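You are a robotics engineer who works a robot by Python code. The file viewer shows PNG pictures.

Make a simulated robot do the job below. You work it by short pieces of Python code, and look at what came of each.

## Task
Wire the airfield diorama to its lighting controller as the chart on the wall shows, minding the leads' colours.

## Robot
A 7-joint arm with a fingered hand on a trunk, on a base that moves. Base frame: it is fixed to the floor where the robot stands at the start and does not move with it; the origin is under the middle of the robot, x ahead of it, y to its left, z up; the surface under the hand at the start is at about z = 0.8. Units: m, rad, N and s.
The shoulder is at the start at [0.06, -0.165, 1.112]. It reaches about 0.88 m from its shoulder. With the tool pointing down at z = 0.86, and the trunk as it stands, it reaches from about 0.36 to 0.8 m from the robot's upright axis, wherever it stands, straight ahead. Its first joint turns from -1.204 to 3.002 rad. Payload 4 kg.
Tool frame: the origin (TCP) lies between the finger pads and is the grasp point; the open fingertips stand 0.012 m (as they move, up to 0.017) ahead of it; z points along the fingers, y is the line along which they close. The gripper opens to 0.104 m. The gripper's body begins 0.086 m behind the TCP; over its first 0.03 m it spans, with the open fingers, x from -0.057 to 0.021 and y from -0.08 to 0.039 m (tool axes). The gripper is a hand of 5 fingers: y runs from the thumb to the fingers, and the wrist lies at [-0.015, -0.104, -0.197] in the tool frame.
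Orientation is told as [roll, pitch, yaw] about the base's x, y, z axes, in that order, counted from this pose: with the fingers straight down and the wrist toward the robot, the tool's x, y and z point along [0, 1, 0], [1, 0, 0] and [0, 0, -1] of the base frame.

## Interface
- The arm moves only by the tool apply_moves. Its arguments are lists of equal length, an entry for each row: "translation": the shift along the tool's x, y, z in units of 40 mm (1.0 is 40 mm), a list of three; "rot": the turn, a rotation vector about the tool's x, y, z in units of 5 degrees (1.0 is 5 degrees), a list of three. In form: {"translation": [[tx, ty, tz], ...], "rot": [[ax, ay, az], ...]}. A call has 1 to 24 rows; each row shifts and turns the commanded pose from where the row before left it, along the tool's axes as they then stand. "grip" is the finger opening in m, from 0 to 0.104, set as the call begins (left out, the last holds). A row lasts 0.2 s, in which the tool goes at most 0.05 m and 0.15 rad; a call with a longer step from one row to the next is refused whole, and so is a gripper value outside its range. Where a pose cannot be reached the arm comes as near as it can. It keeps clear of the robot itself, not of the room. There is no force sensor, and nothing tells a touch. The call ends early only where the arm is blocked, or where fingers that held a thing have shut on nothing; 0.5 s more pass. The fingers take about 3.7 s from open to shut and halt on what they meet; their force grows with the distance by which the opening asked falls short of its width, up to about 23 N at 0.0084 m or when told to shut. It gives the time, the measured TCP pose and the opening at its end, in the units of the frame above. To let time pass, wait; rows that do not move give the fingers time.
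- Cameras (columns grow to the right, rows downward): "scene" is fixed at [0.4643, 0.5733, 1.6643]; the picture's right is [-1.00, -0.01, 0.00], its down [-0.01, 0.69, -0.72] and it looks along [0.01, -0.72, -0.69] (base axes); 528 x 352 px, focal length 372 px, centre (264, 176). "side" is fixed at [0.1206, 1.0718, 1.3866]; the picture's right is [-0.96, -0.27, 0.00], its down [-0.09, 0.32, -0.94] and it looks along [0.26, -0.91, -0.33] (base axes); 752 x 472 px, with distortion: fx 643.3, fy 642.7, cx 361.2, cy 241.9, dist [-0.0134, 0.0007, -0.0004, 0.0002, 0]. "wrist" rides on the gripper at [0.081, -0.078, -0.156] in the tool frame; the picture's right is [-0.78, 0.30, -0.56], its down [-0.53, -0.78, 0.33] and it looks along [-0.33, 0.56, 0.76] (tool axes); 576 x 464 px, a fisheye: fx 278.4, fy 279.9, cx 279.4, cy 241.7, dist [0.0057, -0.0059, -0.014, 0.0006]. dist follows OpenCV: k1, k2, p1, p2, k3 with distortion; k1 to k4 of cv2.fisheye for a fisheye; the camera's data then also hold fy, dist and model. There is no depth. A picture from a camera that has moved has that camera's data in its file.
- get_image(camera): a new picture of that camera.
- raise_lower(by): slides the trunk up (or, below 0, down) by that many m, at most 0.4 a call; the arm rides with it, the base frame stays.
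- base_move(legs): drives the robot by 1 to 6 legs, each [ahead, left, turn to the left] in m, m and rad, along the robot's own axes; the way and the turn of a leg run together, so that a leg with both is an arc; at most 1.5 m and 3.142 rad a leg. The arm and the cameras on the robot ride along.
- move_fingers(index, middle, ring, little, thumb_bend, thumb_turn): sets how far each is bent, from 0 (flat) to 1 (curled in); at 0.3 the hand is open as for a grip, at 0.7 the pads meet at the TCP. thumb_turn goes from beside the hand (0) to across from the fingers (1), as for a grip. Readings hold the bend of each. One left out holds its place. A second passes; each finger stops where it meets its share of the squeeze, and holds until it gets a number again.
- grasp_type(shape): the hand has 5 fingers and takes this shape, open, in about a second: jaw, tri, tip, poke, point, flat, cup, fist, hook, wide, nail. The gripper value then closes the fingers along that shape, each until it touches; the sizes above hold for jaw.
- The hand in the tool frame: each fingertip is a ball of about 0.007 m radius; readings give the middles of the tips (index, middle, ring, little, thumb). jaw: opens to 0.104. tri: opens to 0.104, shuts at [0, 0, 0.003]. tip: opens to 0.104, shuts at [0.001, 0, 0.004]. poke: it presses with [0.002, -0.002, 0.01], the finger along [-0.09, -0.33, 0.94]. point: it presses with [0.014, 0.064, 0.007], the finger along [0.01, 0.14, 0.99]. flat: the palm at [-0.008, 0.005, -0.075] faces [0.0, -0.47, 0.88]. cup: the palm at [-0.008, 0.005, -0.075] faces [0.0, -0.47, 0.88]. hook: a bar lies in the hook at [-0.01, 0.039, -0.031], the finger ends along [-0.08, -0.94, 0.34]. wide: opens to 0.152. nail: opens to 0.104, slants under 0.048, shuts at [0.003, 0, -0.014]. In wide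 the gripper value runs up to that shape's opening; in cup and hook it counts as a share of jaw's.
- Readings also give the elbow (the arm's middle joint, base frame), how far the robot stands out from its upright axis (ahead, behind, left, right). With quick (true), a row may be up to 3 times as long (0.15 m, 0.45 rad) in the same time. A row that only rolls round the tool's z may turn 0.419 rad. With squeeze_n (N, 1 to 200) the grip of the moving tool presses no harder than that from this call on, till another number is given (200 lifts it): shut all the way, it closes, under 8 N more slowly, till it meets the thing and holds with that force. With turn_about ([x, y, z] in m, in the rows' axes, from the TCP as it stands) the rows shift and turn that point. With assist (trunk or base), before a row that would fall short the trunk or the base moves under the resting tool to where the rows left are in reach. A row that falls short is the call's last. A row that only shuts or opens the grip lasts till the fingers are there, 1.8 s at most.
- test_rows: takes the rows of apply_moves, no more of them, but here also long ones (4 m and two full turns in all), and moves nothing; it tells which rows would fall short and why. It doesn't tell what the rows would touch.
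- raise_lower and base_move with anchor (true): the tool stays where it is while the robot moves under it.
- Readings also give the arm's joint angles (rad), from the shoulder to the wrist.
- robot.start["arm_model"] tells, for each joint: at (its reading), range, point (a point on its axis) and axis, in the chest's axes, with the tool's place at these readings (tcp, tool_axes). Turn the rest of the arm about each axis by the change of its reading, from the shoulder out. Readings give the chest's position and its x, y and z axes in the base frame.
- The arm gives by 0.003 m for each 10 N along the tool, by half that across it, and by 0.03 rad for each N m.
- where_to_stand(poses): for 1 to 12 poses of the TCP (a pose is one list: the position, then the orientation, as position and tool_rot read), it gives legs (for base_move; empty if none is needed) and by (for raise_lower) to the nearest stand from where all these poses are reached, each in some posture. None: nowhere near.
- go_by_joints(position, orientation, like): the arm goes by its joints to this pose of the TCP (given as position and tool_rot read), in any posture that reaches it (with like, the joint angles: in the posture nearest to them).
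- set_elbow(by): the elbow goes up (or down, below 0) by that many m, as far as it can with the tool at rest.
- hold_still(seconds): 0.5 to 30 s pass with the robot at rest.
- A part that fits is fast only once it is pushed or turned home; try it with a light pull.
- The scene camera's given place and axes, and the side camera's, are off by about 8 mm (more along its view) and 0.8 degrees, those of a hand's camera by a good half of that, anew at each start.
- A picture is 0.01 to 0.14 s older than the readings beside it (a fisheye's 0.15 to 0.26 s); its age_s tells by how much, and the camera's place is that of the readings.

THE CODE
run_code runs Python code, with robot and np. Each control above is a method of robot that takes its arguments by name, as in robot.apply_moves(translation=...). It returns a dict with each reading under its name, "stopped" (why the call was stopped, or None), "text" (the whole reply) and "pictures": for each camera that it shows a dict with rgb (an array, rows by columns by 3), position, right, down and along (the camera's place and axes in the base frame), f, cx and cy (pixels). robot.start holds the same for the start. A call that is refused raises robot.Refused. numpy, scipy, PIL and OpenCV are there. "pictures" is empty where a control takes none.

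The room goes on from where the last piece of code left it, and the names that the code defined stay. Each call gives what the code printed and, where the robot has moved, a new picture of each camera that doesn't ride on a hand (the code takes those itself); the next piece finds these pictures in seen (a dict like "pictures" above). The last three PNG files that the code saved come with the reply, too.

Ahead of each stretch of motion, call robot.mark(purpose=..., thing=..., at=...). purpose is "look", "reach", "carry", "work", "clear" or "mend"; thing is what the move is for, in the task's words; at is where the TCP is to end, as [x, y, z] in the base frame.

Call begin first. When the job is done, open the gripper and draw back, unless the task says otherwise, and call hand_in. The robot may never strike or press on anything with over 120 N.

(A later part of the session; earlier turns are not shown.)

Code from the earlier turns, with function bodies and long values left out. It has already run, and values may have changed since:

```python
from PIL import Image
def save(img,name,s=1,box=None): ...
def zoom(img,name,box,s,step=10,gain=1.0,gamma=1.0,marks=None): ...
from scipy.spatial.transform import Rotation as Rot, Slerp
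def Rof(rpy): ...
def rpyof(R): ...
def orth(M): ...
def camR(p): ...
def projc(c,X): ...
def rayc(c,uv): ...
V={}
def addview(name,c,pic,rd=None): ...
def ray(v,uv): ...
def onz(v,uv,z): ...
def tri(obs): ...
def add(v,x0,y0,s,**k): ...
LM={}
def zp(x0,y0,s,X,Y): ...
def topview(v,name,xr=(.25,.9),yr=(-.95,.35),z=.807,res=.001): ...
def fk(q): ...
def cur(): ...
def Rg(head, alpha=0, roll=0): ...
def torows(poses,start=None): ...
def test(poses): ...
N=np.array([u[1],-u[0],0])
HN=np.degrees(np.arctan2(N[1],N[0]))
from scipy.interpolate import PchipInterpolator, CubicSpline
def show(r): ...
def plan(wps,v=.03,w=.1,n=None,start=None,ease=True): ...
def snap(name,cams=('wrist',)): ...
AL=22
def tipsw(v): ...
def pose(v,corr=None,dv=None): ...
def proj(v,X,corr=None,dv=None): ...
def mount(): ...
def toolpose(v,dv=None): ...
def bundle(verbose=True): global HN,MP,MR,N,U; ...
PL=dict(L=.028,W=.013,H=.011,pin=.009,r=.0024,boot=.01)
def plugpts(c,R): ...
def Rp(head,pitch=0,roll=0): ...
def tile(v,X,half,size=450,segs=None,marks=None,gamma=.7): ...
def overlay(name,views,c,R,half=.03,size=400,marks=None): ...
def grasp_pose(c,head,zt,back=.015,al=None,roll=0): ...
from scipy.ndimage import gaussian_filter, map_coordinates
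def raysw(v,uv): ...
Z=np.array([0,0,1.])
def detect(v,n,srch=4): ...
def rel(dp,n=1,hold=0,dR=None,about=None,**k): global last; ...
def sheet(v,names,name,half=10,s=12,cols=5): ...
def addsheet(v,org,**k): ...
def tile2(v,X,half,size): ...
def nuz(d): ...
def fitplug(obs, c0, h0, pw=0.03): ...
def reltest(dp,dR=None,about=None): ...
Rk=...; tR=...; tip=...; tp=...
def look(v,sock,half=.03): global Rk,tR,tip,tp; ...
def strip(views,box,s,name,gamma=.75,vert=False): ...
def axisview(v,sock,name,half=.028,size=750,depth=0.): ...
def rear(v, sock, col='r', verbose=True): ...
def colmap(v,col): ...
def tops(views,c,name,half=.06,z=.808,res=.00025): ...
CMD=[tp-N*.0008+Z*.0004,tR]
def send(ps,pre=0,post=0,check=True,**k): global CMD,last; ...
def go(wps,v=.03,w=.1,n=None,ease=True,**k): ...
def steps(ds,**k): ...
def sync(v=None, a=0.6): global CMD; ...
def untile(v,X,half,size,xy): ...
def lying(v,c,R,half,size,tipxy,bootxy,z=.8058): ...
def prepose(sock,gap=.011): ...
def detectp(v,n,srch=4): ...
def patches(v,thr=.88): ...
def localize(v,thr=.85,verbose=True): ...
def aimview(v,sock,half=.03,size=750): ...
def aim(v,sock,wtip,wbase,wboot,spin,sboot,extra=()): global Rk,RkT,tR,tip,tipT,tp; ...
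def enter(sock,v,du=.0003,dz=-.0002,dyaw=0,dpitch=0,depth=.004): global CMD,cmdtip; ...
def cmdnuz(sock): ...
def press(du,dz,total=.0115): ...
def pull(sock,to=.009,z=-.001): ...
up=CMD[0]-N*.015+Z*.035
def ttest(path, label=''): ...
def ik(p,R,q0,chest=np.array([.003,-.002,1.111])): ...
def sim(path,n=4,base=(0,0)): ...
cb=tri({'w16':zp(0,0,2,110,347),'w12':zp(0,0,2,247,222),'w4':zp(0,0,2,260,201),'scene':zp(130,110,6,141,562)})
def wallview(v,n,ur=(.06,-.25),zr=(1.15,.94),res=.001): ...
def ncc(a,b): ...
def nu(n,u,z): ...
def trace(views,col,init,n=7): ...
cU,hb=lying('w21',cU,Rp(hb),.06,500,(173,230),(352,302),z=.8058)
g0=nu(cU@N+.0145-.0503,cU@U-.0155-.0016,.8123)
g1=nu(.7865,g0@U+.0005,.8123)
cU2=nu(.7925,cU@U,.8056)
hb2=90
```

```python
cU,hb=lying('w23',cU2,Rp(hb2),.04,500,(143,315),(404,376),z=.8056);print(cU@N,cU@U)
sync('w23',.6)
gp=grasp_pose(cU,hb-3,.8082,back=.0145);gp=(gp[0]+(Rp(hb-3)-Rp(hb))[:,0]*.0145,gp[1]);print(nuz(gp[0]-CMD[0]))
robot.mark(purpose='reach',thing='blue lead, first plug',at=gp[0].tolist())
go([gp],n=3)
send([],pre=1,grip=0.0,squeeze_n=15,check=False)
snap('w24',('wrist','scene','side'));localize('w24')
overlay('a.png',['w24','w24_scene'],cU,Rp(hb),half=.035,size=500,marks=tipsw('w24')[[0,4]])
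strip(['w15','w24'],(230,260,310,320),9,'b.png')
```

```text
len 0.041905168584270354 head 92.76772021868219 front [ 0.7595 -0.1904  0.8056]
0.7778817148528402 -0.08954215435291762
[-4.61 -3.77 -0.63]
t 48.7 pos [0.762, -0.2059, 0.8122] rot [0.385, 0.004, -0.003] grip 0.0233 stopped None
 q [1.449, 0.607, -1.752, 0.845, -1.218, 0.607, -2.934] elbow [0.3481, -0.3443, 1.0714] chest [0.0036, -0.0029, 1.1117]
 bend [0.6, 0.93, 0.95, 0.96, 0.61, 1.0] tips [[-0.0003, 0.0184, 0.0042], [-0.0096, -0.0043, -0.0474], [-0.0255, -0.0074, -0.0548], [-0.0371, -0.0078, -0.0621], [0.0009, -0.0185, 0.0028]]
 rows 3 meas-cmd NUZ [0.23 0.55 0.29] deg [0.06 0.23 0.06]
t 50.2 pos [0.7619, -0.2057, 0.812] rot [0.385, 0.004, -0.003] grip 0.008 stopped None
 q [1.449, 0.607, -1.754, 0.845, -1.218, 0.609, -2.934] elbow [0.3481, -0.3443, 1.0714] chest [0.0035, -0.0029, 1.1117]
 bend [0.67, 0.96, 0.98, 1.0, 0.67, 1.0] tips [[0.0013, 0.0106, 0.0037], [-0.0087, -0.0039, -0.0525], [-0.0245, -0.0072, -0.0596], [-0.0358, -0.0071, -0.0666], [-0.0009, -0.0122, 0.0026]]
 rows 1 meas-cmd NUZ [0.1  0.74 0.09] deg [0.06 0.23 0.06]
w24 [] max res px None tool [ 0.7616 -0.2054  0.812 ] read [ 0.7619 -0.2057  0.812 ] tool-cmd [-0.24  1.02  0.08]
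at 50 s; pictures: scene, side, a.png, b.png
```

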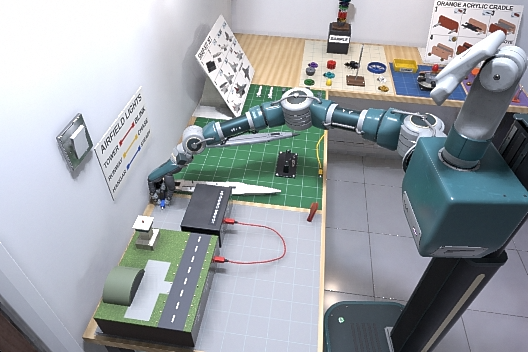

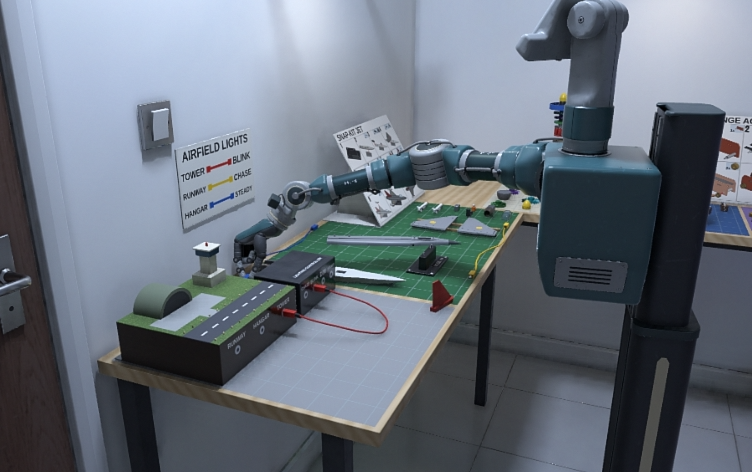

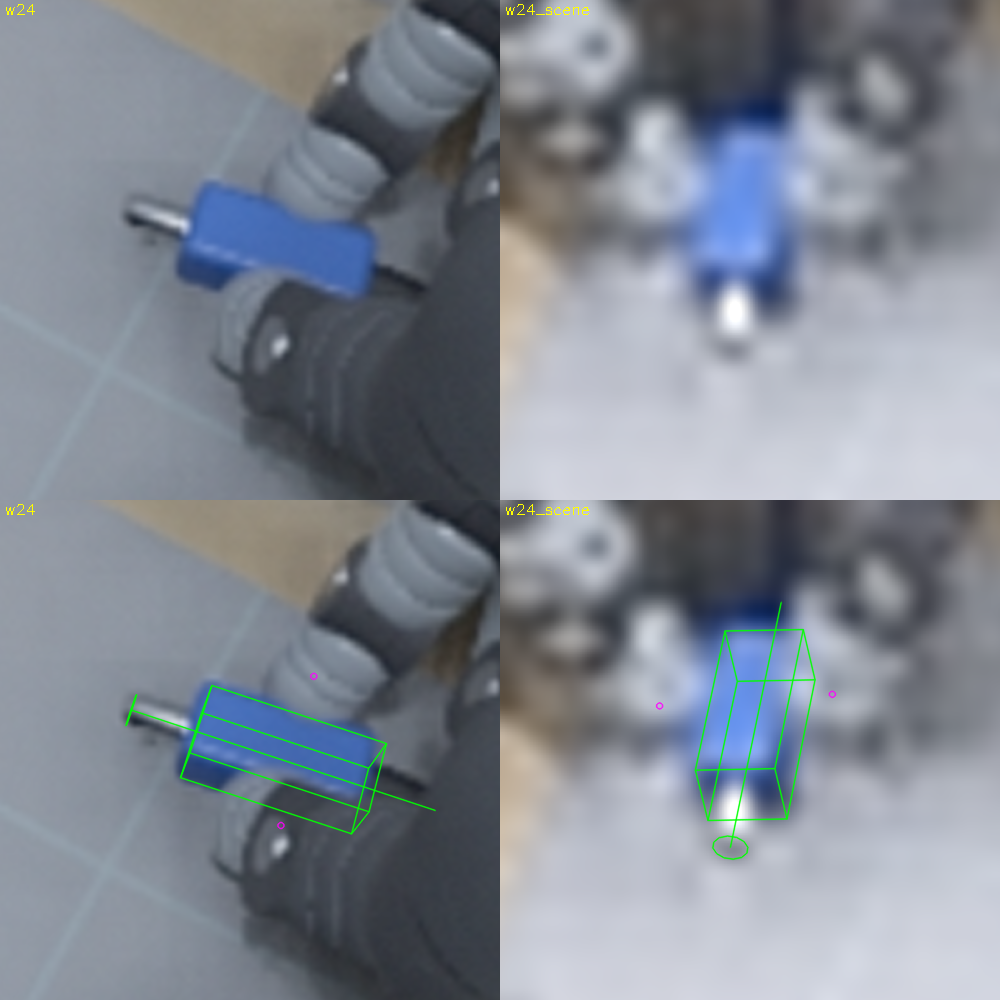

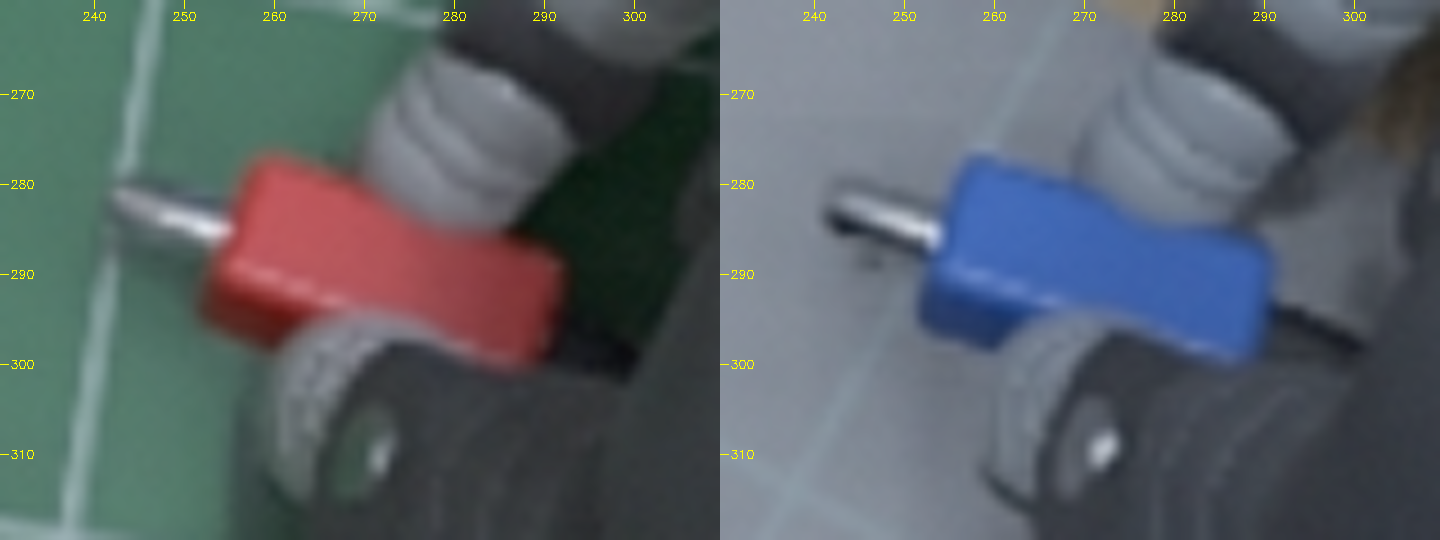

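```python
COL='blue'
tipT=np.array([.0212,-.002,.016]);RkT=Rg(0,AL).T@Rp(4.5)
robot.mark(purpose='carry',thing='blue lead, first plug, to STEADY',at=prepose('STEADY',-.009)[0].tolist())
go([([.765,-.208,.865],Rg(84,AL)),([.74,-.285,1.08],Rg(79,AL,-18)),([.712,-.32,1.285],Rg(76,AL,-38))],n=22)
snap('w25',('wrist','scene','side'))
zoom(V['w25']['rgb'],'b.png',(0,0,576,464),2,step=50,gamma=.7)
zoom(V['w25_side']['rgb'],'a.png',(190,20,420,300),4,step=20,gamma=.7)
```

```text
t 55.1 pos [0.7134, -0.3169, 1.287] rot [0.386, -0.657, -0.24] grip 0.0086 stopped None
 q [2.281, 0.981, -1.871, 1.333, -1.721, 0.656, -2.4] elbow [0.2223, -0.436, 1.2411] chest [0.0024, -0.0044, 1.112]
 bend [0.67, 1.0, 1.0, 1.0, 0.66, 1.0] tips [[0.0013, 0.0106, 0.0037], [-0.0081, -0.0039, -0.0579], [-0.0254, -0.004, -0.0651], [-0.0376, -0.0055, -0.0705], [0.0013, -0.0117, 0.0039]]
 rows 22 meas-cmd NUZ [0.98 3.26 2.  ] deg [0.17 0.32 0.32]
at 56 s; pictures: scene, side, b.png, a.png
```

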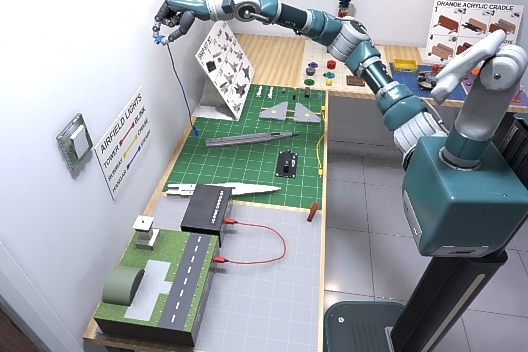

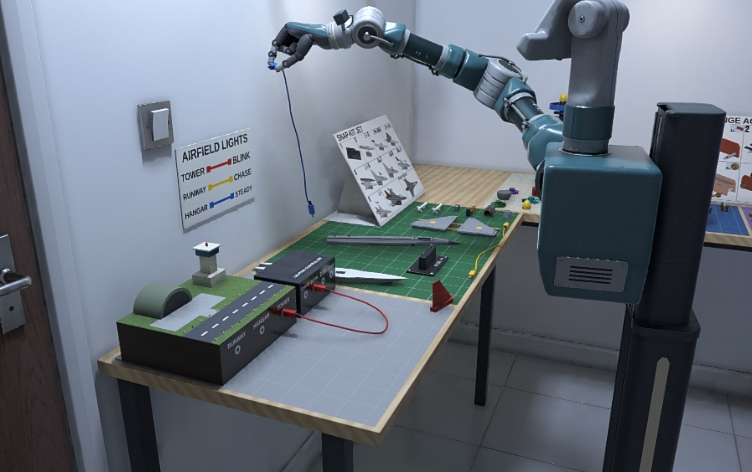

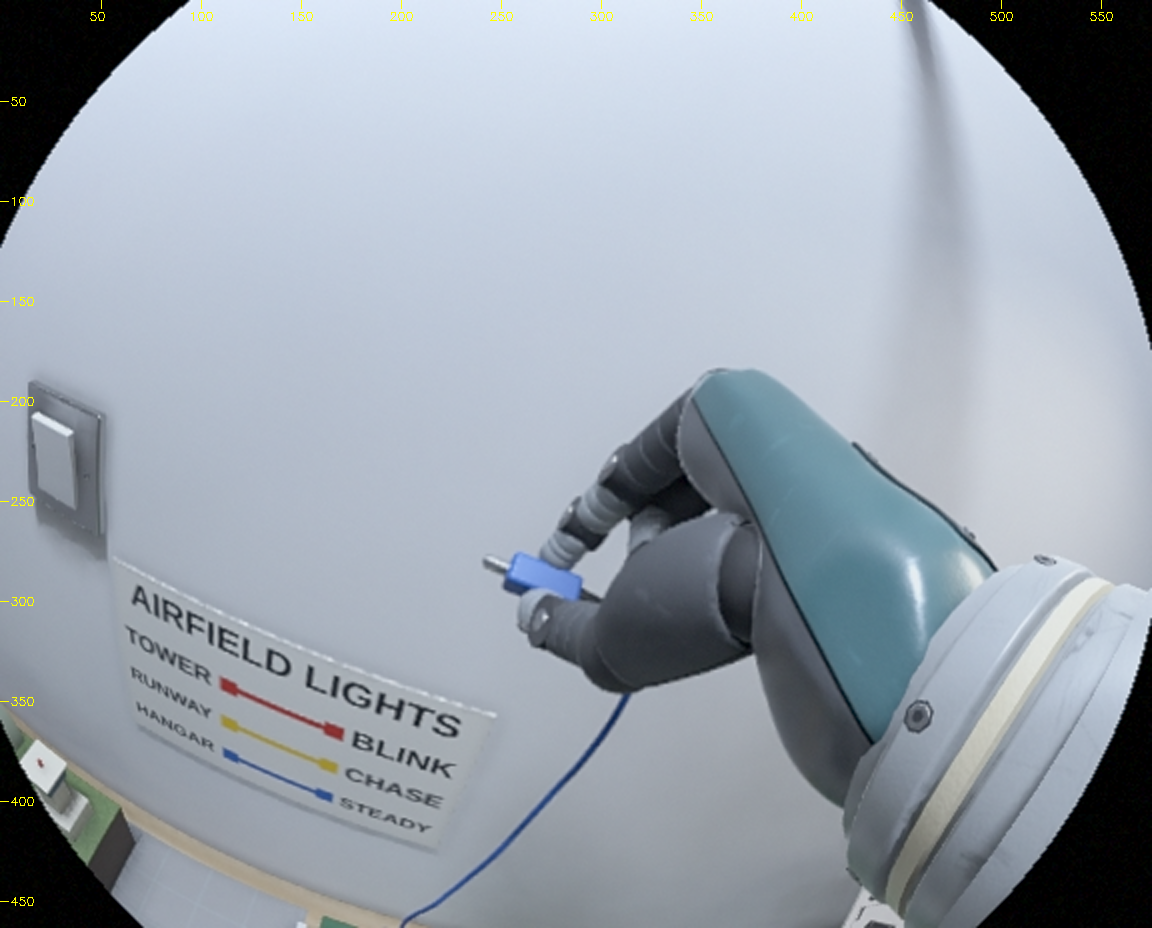

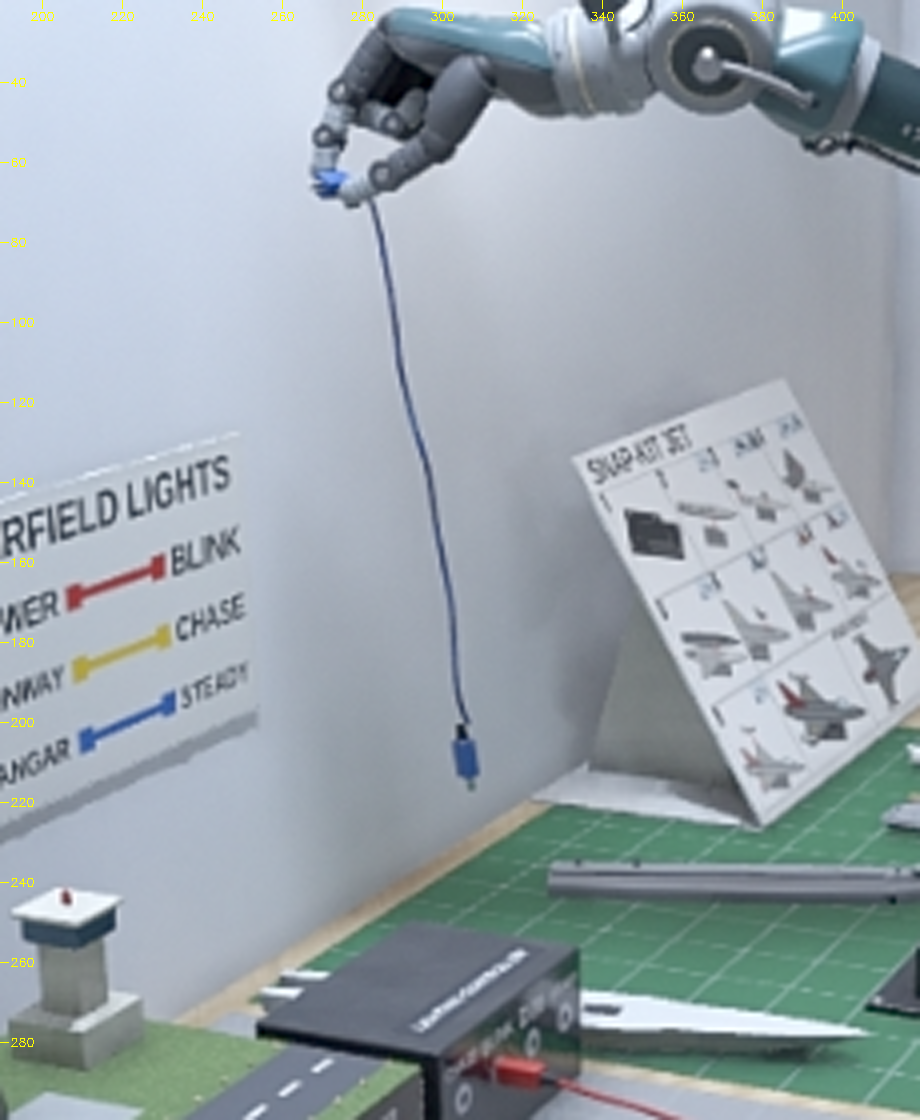

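```python
def seenviews(n):
    for c in('scene','side'): addview(n+'_'+c,c,seen[c])
def blob(v,col,uv,r=8,thr=30):
    G=colmap(v,col);x0,y0=int(uv[0])-r,int(uv[1])-r;g=gaussian_filter(G,1.2)[y0:y0+2*r+1,x0:x0+2*r+1];g=np.clip(g-max(thr,g.max()*.6),0,None)
    yy,xx=np.mgrid[y0:y0+2*r+1,x0:x0+2*r+1];return np.array([(g*xx).sum(),(g*yy).sum()])/g.sum()
seenviews('s25')
Bh=tri({'s25_side':blob('s25_side','b',(311,208)),'s25_scene':blob('s25_scene','b',(195,132))});print(Bh,Bh-cur()[0])
print(blob('w25_scene','b',(193,132)),blob('s25_scene','b',(195,132)),tri({'w25_side':blob('w25_side','b',(306,208)),'w25_scene':blob('w25_scene','b',(193,132))}))
strip(['w24','w25'],(230,260,310,320),9,'b.png')
```

```text
[ 0.6802 -0.4335  0.9149] [-0.0332 -0.1166 -0.3721]
code47:6: RuntimeWarning: invalid value encountered in divide
  yy,xx=np.mgrid[y0:y0+2*r+1,x0:x0+2*r+1];return np.array([(g*xx).sum(),(g*yy).sum()])/g.sum()
[nan nan] [194.905  131.7814] [nan nan nan]
at 56 s; pictures: b.png
```

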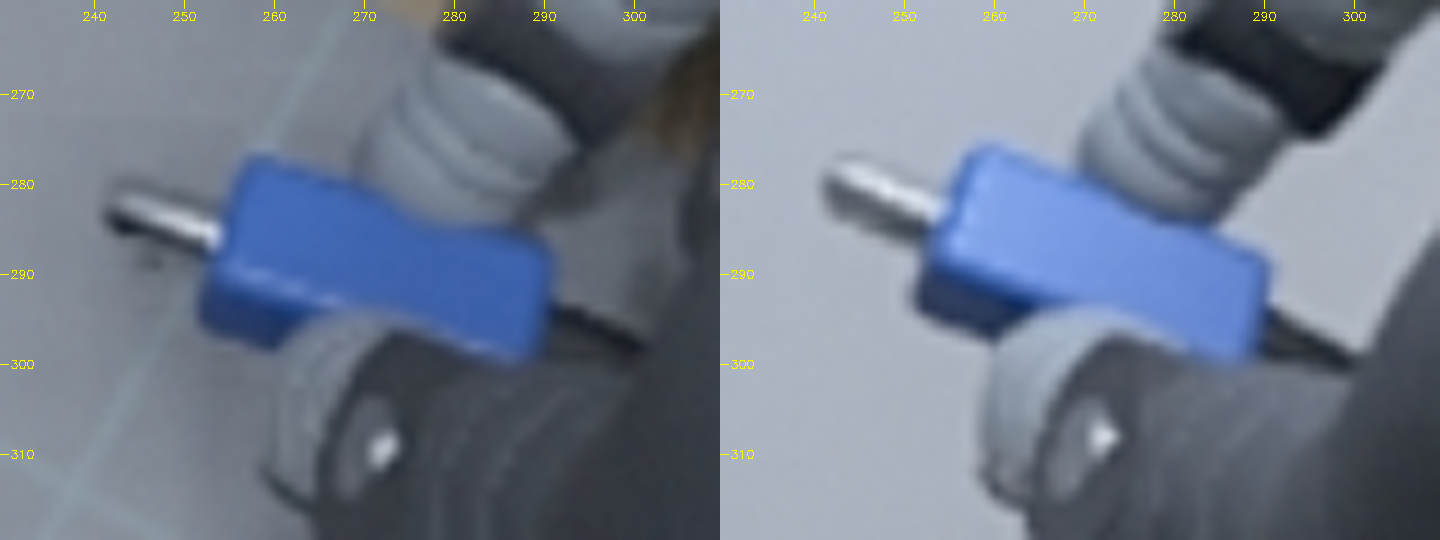

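```python
def plan2(wps,n,ramp=(6,6),start=None,v=.03,w=.12):
    p0,Rs=start or CMD;ps=np.array([p0]+[np.array(a,float) for a,b in wps]);Rl=[Rs]+[b for a,b in wps]
    seg=[max(np.linalg.norm(ps[i+1]-ps[i])/v,Rot.from_matrix(Rl[i].T@Rl[i+1]).magnitude()/w,1e-3) for i in range(len(wps))];s=np.r_[0,np.cumsum(seg)]
    f=PchipInterpolator(s,ps);sl=Slerp(s,Rot.from_matrix(Rl));i=np.arange(n)+.5
    wt=np.minimum(1,np.minimum(i/ramp[0],(n-i)/ramp[1]));t=np.minimum(np.cumsum(wt)/wt.sum()*s[-1],s[-1])
    return [(f(x),sl(x).as_matrix()) for x in t]
carry=[([.60,-.12,1.30],Rg(70,AL,-36)),([.52,.10,1.275],Rg(60,AL,-32)),([.492,.272,1.22],Rg(52,AL,-26))]
lay=[([.506,.08,1.095],Rg(20,AL,-6)),([.503,-.07,.995],Rg(-5,AL)),([.492,-.16,.90],Rg(-12,AL)),prepose('STEADY',.025),prepose('STEADY')]
nxt=[([.45,0,.93],Rg(40,AL)),([.41,.14,.812],Rg(90,AL)),([.48,.12,.87],Rg(40,AL)),prepose('HANGAR',-.016)]
ttest([(p,R,0) for p,R in carry+lay+nxt]);sim([(p,R,0) for p,R in carry+lay+nxt])
send(plan2(carry,21))
```

```text
would fall short: row 3 (row 3: the arm would meet the robot's body; short by 0.022 m and 0.017 rad; another posture of the arm reaches the last pose; with assist the robot looks for a place from which the rows are in reach)
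[ 0.6  -0.12  1.3 ] 0 [ 2.45  0.8  -1.83  1.85 -2.08  1.16 -1.6 ] err 0.0 0.0 elbow [ 0.22 -0.4   1.3 ] wrist [ 0.39 -0.14  1.38]
[0.52  0.1   1.275] 0 [ 2.51  0.16 -1.74  1.72 -1.9   1.61 -1.12] err 0.0 0.0 elbow [ 0.26 -0.2   1.38] wrist [0.32 0.12 1.37]
[0.492 0.272 1.22 ] 0 [ 2.32 -0.4  -1.58  1.16 -1.95  1.85 -1.06] err 2.1 0.7 elbow [ 0.28 -0.02  1.32] wrist [0.3  0.3  1.33]
[0.506 0.08  1.095] 0 [ 2.45 -0.08 -2.04  1.61 -1.33  1.65 -0.42] err 0.0 0.0 elbow [ 0.28 -0.12  1.37] wrist [0.38 0.16 1.26]
[ 0.503 -0.07   0.995] 0 [ 2.29  0.2  -2.2   1.87 -1.37  1.63  0.  ] err 0.0 0.0 elbow [ 0.32 -0.22  1.33] wrist [0.42 0.04 1.17]
[ 0.492 -0.16   0.9  ] 0 [ 2.04  0.45 -2.24  2.   -1.65  1.68  0.18] err 0.0 0.0 elbow [ 0.34 -0.3   1.24] wrist [ 0.43 -0.04  1.08]
[ 0.497 -0.181  0.851] 0 [ 1.89  0.51 -2.23  1.98 -1.8   1.68  0.19] err 0.0 0.0 elbow [ 0.35 -0.32  1.2 ] wrist [ 0.43 -0.06  1.03]
[ 0.511 -0.183  0.851] 0 [ 1.88  0.51 -2.22  1.93 -1.81  1.68  0.15] err 0.0 0.0 elbow [ 0.35 -0.32  1.19] wrist [ 0.45 -0.06  1.03]
[0.45 0.   0.93] 0 [ 2.08  0.31 -2.05  2.26 -1.93  1.53 -0.19] err 0.0 0.0 elbow [ 0.35 -0.25  1.27] wrist [0.32 0.02 1.11]
[0.41  0.14  0.812] 0 [ 1.79  0.13 -2.19  2.14 -2.56  1.11 -0.57] err 0.0 0.0 elbow [ 0.39 -0.19  1.18] wrist [0.31 0.05 0.99]
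[0.48 0.12 0.87] 0 [ 1.8  -0.02 -1.97  1.86 -2.02  1.61 -0.22] err 0.0 0.0 elbow [ 0.39 -0.14  1.18] wrist [0.35 0.14 1.05]
[0.575 0.104 0.851] 0 [ 1.7  -0.33 -2.11  0.96 -1.55  1.78 -0.03] err 0.0 0.0 elbow [ 0.38 -0.04  1.14] wrist [0.51 0.22 1.03]
Traceback (most recent call last):
  File "code48", line 12, in <module>
    send(plan2(carry,21))
    ~~~~^^^^^^^^^^^^^^^^^
  File "code30", line 8, in send
    if not tx.startswith('every row'): raise RuntimeError('NOT MOVED '+tx)
                                       ^^^^^^^^^^^^^^^^^^^^^^^^^^^^^^^^^^^
RuntimeError: NOT MOVED would fall short: row 21 (row 21: joint 2 at its end (1 is at the shoulder); short by 0.003 m and 0.0 rad; no clear posture reaches the last pose from here; it does with the base 0.071 m ahead and 0.071 to the left; it does with the tool turned by [0.122, 0.227, 0.087] rad about the base axes; with assist the robot looks for a place from which the rows are in reach)
fingertips at the last pose, as now bent (base frame): [[0.501, 0.27, 1.22], [0.453, 0.266, 1.264], [0.441, 0.252, 1.263], [0.432, 0.243, 1.262], [0.485, 0.282, 1.212]]
at 61 s; pictures: scene, side
```

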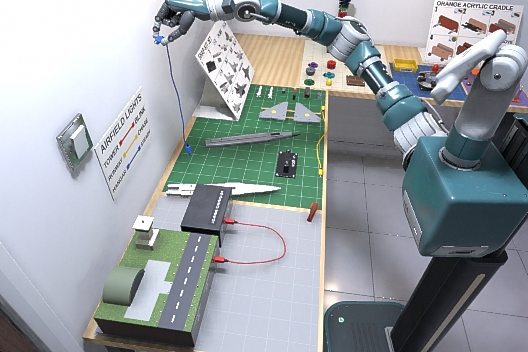

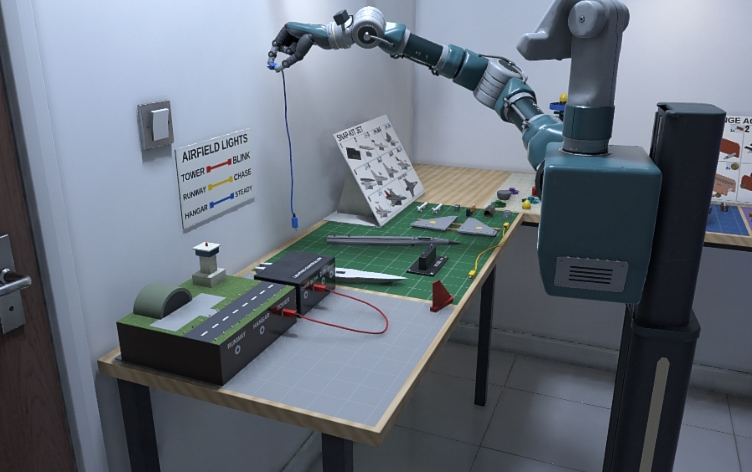

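```python
def findB(col,guess,name='t'):
    snap(name,('scene','side'));o={}
    for c in('scene','side'):
        v=name+'_'+c;uv=proj(v,guess)[0];G=gaussian_filter(colmap(v,col),1.8);r=32;x0,y0=int(uv[0])-r,int(uv[1])-r
        g=G[y0:y0+2*r,x0:x0+2*r];j,i=np.unravel_index(g.argmax(),g.shape);o[v]=blob(v,col,(x0+i,y0+j),5,15)
    return tri(o),o
seenviews('s26')
print(tri({'s26_side':blob('s26_side','b',(294,221)),'s26_scene':blob('s26_scene','b',(188,149))})-cur()[0])
for i in range(4):
    X,o=findB('b',cur()[0]+[-.015,-.05,-.39]);print(X-cur()[0],o)
```

```text
[-0.0187 -0.0401 -0.3853]
[-0.0118 -0.0935 -0.3955] {'t_scene': array([189.4399, 140.7695]), 't_side': array([298.8325, 219.4856])}
[-0.0118 -0.0109 -0.3693] {'t_scene': array([183.8441, 150.6197]), 't_side': array([287.3887, 218.7022])}
[-0.0016 -0.0939 -0.3869] {'t_scene': array([183.6148, 139.8721]), 't_side': array([298.4858, 214.7583])}
[-0.0112 -0.0413 -0.3826] {'t_scene': array([187.5787, 146.7958]), 't_side': array([289.3248, 221.2245])}
at 66 s; pictures: none, as the robot has not moved
```

```python
def watch(col,guess,n=10,c='side'):
    out=[]
    for i in range(n):
        r=robot.get_image(camera=c);addview('t',c,r['pictures'][c]);uv=proj('t',guess)[0];G=gaussian_filter(colmap('t',col),1.8);k=30;x0,y0=int(uv[0])-k,int(uv[1])-k
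        g=G[y0:y0+2*k,x0:x0+2*k];j,ii=np.unravel_index(g.argmax(),g.shape);out.append(np.r_[r.get('t',np.nan),blob('t',col,(x0+ii,y0+j),5,15)])
    o=np.array(out);print(o.T.round(1));return o
o=watch('b',cur()[0]+[-.015,-.05,-.39],14,'scene')
```

```text
[[  nan   nan   nan   nan   nan   nan   nan   nan   nan   nan   nan   nan   nan   nan]
 [188.3 187.5 184.5 182.2 184.6 187.8 188.3 185.  182.7 183.9 186.8 188.2 186.2 183.1]
 [144.1 149.2 149.2 144.1 141.6 144.  148.  149.2 145.1 141.9 142.9 146.9 149.3 146.1]]
at 73 s; pictures: none, as the robot has not moved
```

```python
carry=[([.65,-.21,1.318],Rg(72,AL,-38)),([.535,.01,1.305],Rg(62,AL,-36)),([.452,.222,1.24],Rg(50,AL,-28))]
lay=[([.445,.077,1.11],Rg(25,AL,-10)),([.44,-.05,1.01],Rg(0,AL)),([.462,-.15,.91],Rg(-12,AL)),prepose('STEADY',.025),prepose('STEADY')]
ttest([(p,R,0) for p,R in carry+lay+nxt])
send(plan2(carry,21))
o=watch('b',cur()[0]+[-.035,-.04,-.39],8,'scene')
X,o=findB('b',cur()[0]+[-.035,-.04,-.39]);print(X,X-cur()[0])
```

```text
every row is in reach
t 81.5 pos [0.452, 0.2226, 1.2387] rot [0.381, -0.495, -0.687] grip 0.0067 stopped None
 q [2.539, -0.279, -1.662, 1.405, -1.714, 1.84, -0.939] elbow [0.2427, -0.0538, 1.3733] chest [0.0031, 0.0005, 1.111]
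 bend [0.67, 1.0, 1.0, 1.0, 0.67, 1.0] tips [[0.0013, 0.0106, 0.0037], [-0.0082, -0.0031, -0.0594], [-0.0254, -0.004, -0.0651], [-0.0376, -0.0055, -0.0705], [0.0021, -0.0119, 0.0029]]
 rows 21 meas-cmd NUZ [-0.08  0.59 -1.3 ] deg [-0.35 -0.18  0.56]
[[  nan   nan   nan   nan   nan   nan   nan   nan]
 [272.  264.1 270.  282.1 286.3 271.3 265.1 270. ]
 [317.  311.2 314.1 317.5 318.4 313.6 311.4 313.9]]
[0.4004 0.1827 0.8544] [-0.0516 -0.0399 -0.3843]
at 84 s; pictures: scene, side
```

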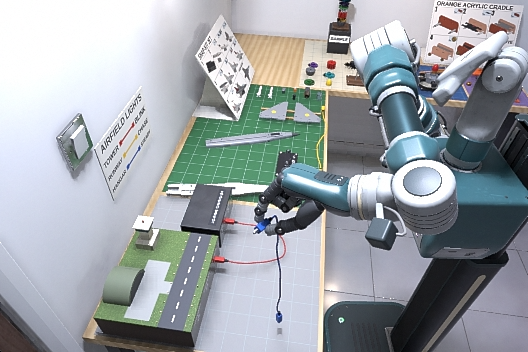

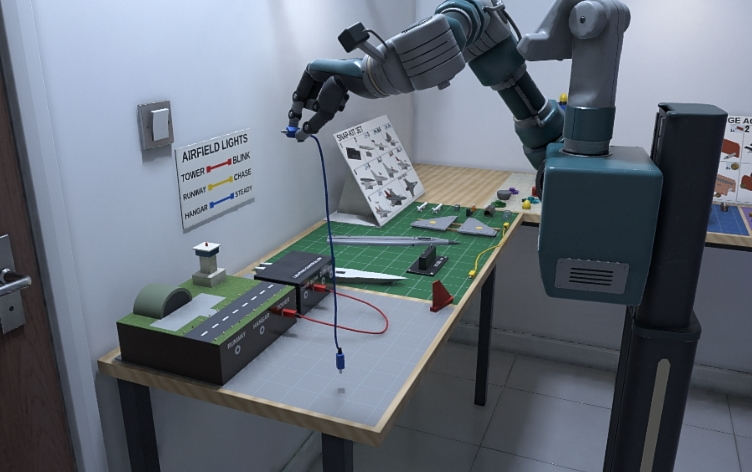

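```python
snap('w26')
send(plan2(lay,24,ramp=(3,5)))
look('w27','STEADY',half=.035)
strip(['w24','w26','w27'],(230,260,310,320),6,'b.png')
zoom(V['w27']['rgb'],'c.png',(0,0,576,464),2,step=50,gamma=.7)
```

```text
t 93.5 pos [0.5101, -0.1815, 0.8507] rot [0.385, -0.001, -1.775] grip 0.0082 stopped None
 q [1.953, 0.471, -2.307, 1.946, -1.765, 1.609, 0.168] elbow [0.3514, -0.3073, 1.212] chest [0.0021, -0.0028, 1.1117]
 bend [0.67, 1.0, 1.0, 1.0, 0.67, 1.0] tips [[0.0013, 0.0106, 0.0037], [-0.0082, -0.0031, -0.0594], [-0.0254, -0.004, -0.0651], [-0.0376, -0.0055, -0.0705], [0.0004, -0.0127, 0.0031]]
 rows 24 meas-cmd NUZ [-0.66  0.93 -0.32] deg [-0.07 -0.05  0.31]
w27 ['T0', 'T1', 'T2', 'T3', 'T4'] max res px 0.21 tool [ 0.5099 -0.1831  0.8507] read [ 0.5101 -0.1815  0.8507] tool-cmd [-0.63 -0.63 -0.3 ]
tip if rigid [-11.63  -0.49  -0.3 ] axis [999.98   5.53   0.01]
at 94 s; pictures: scene, side, a.png, b.png, c.png
```

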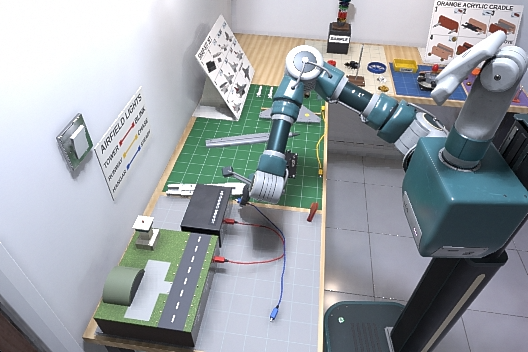

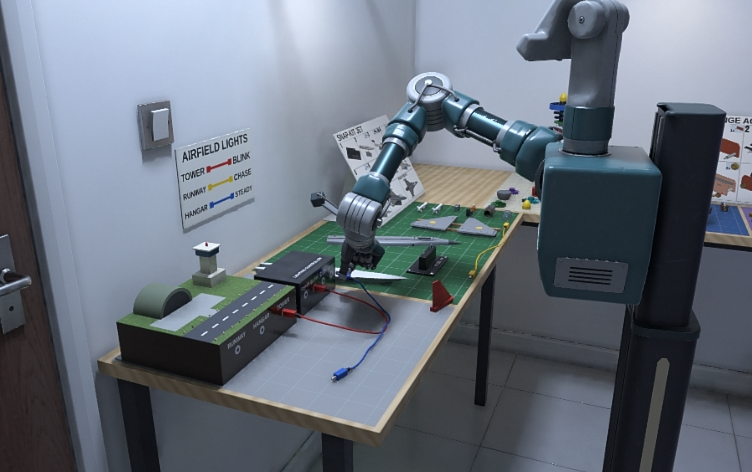

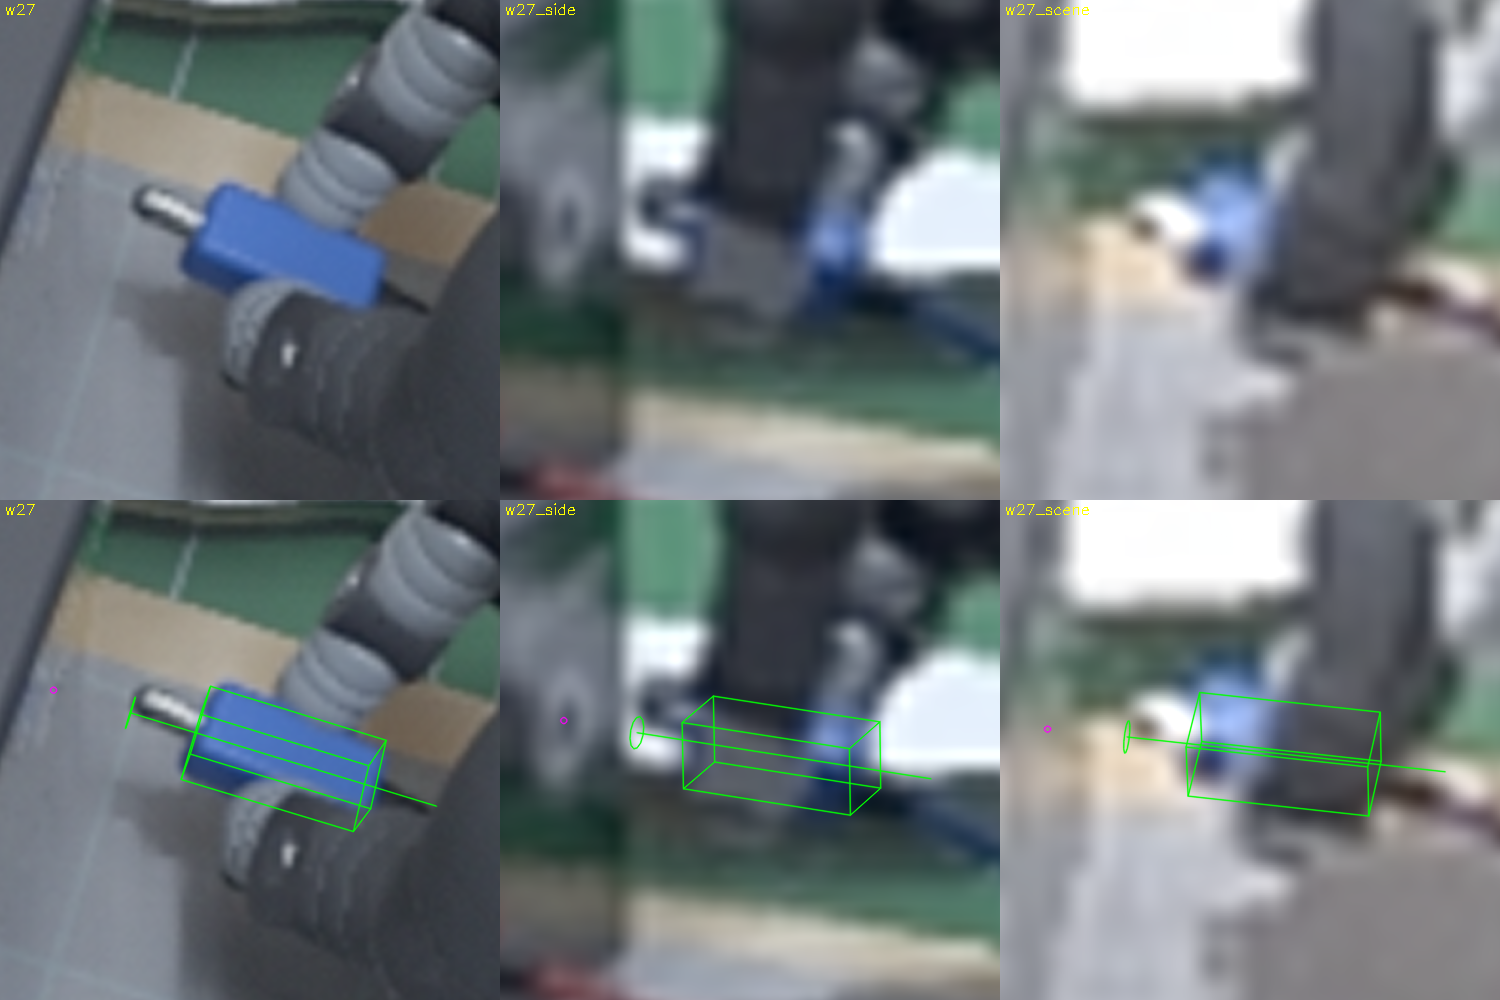

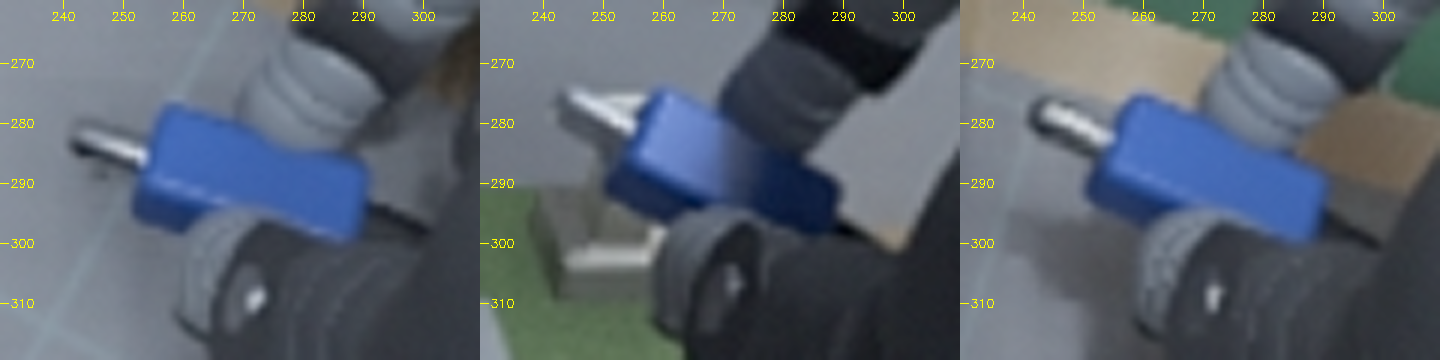

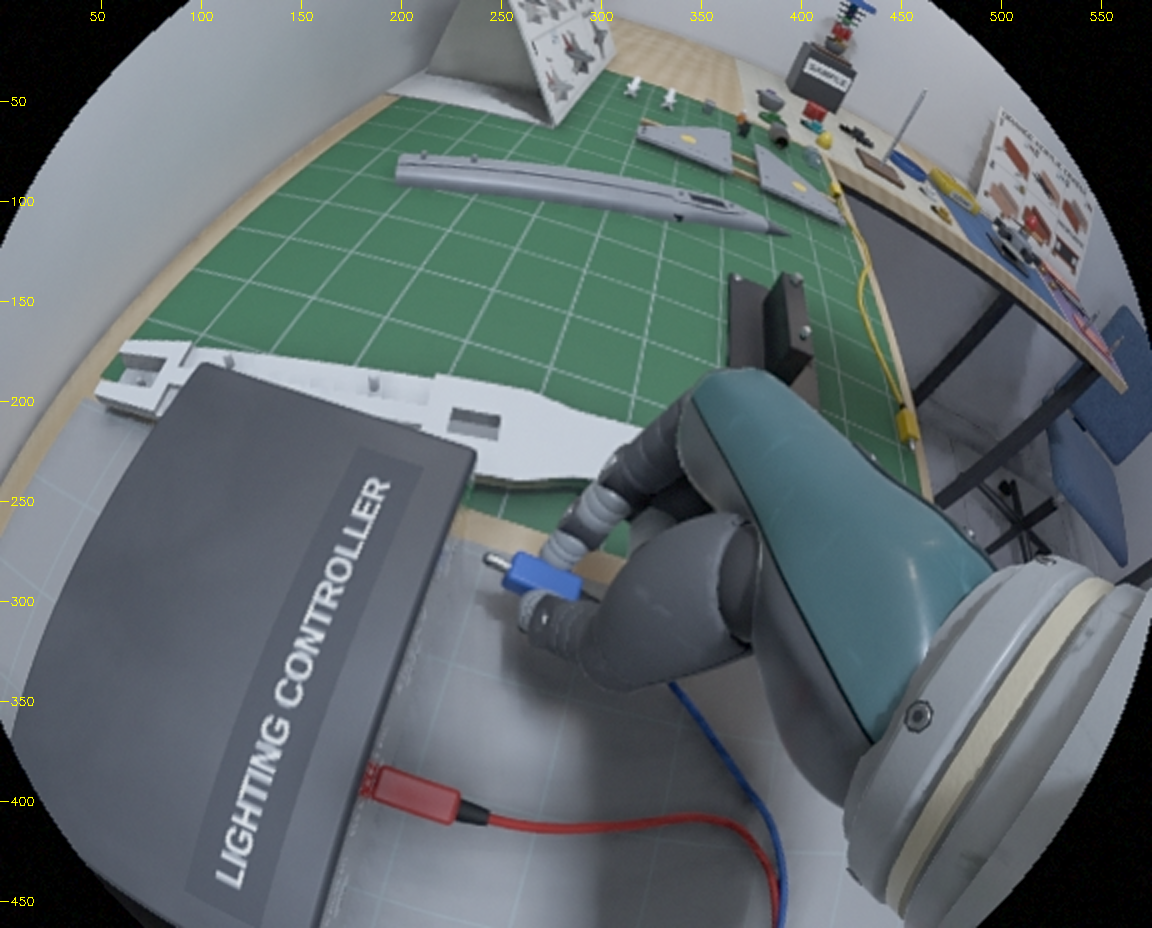

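```python
X=LM['STEADY']-N*.028
ut=lambda w,xy:untile(w,X,.035,750,xy)
Image.fromarray(np.vstack([np.hstack([tile(w,X,.035,750,gamma=.6) for w in('w27','w27_side')]),np.hstack([tile(w,X,.035,750,gamma=.6) for w in('w27_scene','w24_side')])])).save('a.png')
```

```text
at 94 s; pictures: a.png
```

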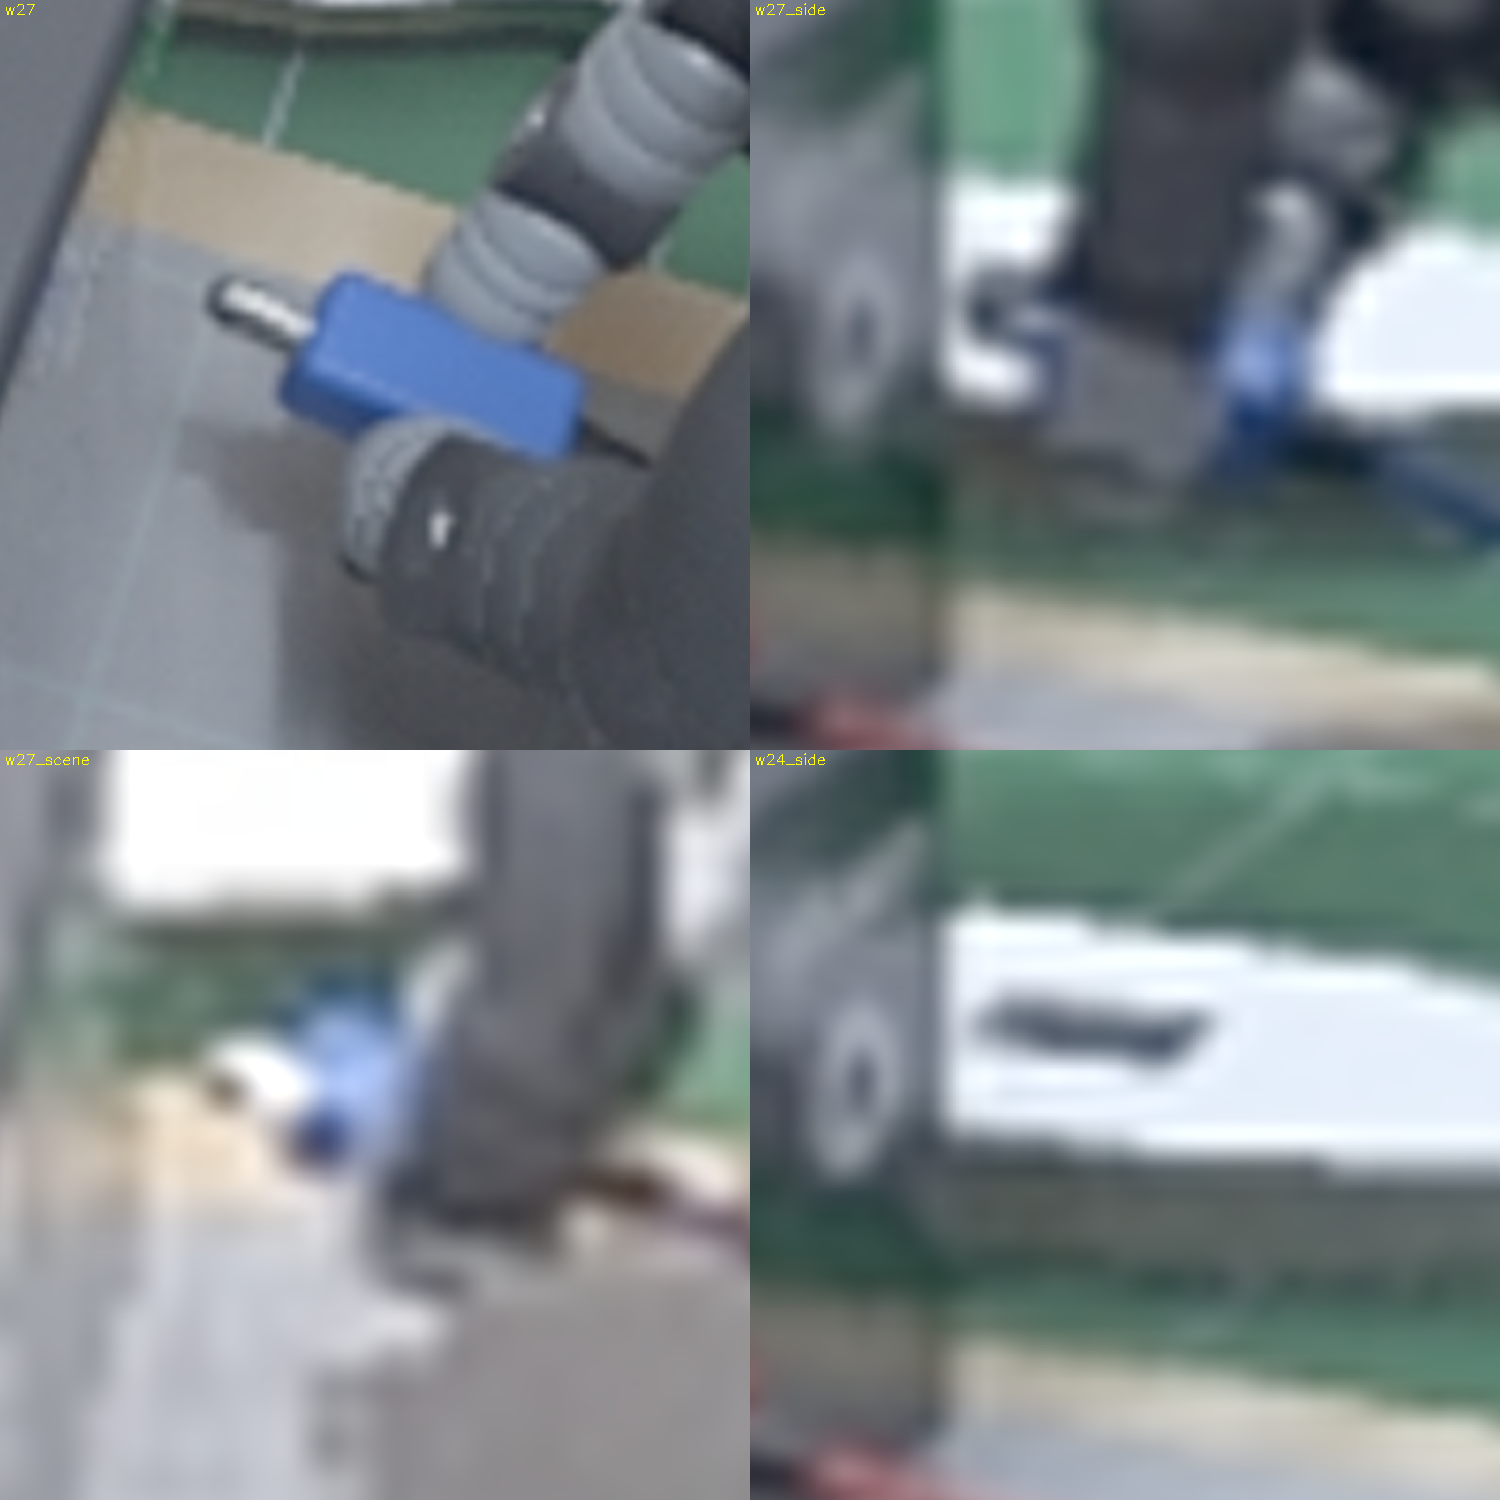

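```python
def aim(v,sock,wtip,wbase,wboot,spin,sboot,extra=(),pw=.05):
    global tipT,RkT,tip,Rk,tp,tR,PYAW,PPITCH
    ob=[(v,PL['pin'],ut(v,wtip),.4),(v,(.001,),ut(v,wbase),.3),(v,(-.031,),ut(v,wboot),.4)]+list(extra)
    if spin: ob.append((v+'_side',(.005,),ut(v+'_side',spin),.35))
    if sboot: ob.append((v+'_side',(-.032,),ut(v+'_side',sboot),.3))
    c,h,pt=fitplug(ob,LM[sock]-N*.02,HN,pw=pw);Rk=Rp(h,pt);tip=c+Rk[:,0]*PL['pin'];PYAW=h-HN;PPITCH=pt
    tp,tR=toolpose(v);tipT=tR.T@(tip-tp);RkT=tR.T@Rk
    print('yaw',h-HN,'pitch',pt,'tip',nuz(tip-LM[sock]),'tipT',tipT,'tips in plug frame',Rk.T@(tp+tR@V[v]['tips'][0]-c)*1e3,Rk.T@(tp+tR@V[v]['tips'][4]-c)*1e3)
    overlay('a.png',[v,v+'_side',v+'_scene'],c,Rk,half=.03,size=500,marks=[LM[sock]])
aim('w27','STEADY',(207,291),(303,334),(607,463),(1000,318),(1335,447))
```

```text
res [-0.1  0.1 -0.1  0.1  0.1 -0.   0.6] sd [0.2857 0.4951 1.0285 1.3735 2.5201]
yaw -1.1903199503174147 pitch 11.838710744563887 tip [-10.91  -1.09   4.05] tipT [ 0.0235 -0.0015  0.0123] tips in plug frame [-14.4833 -10.7946   4.6238] [-14.2868  12.5291   4.7875]
at 94 s; pictures: a.png
```

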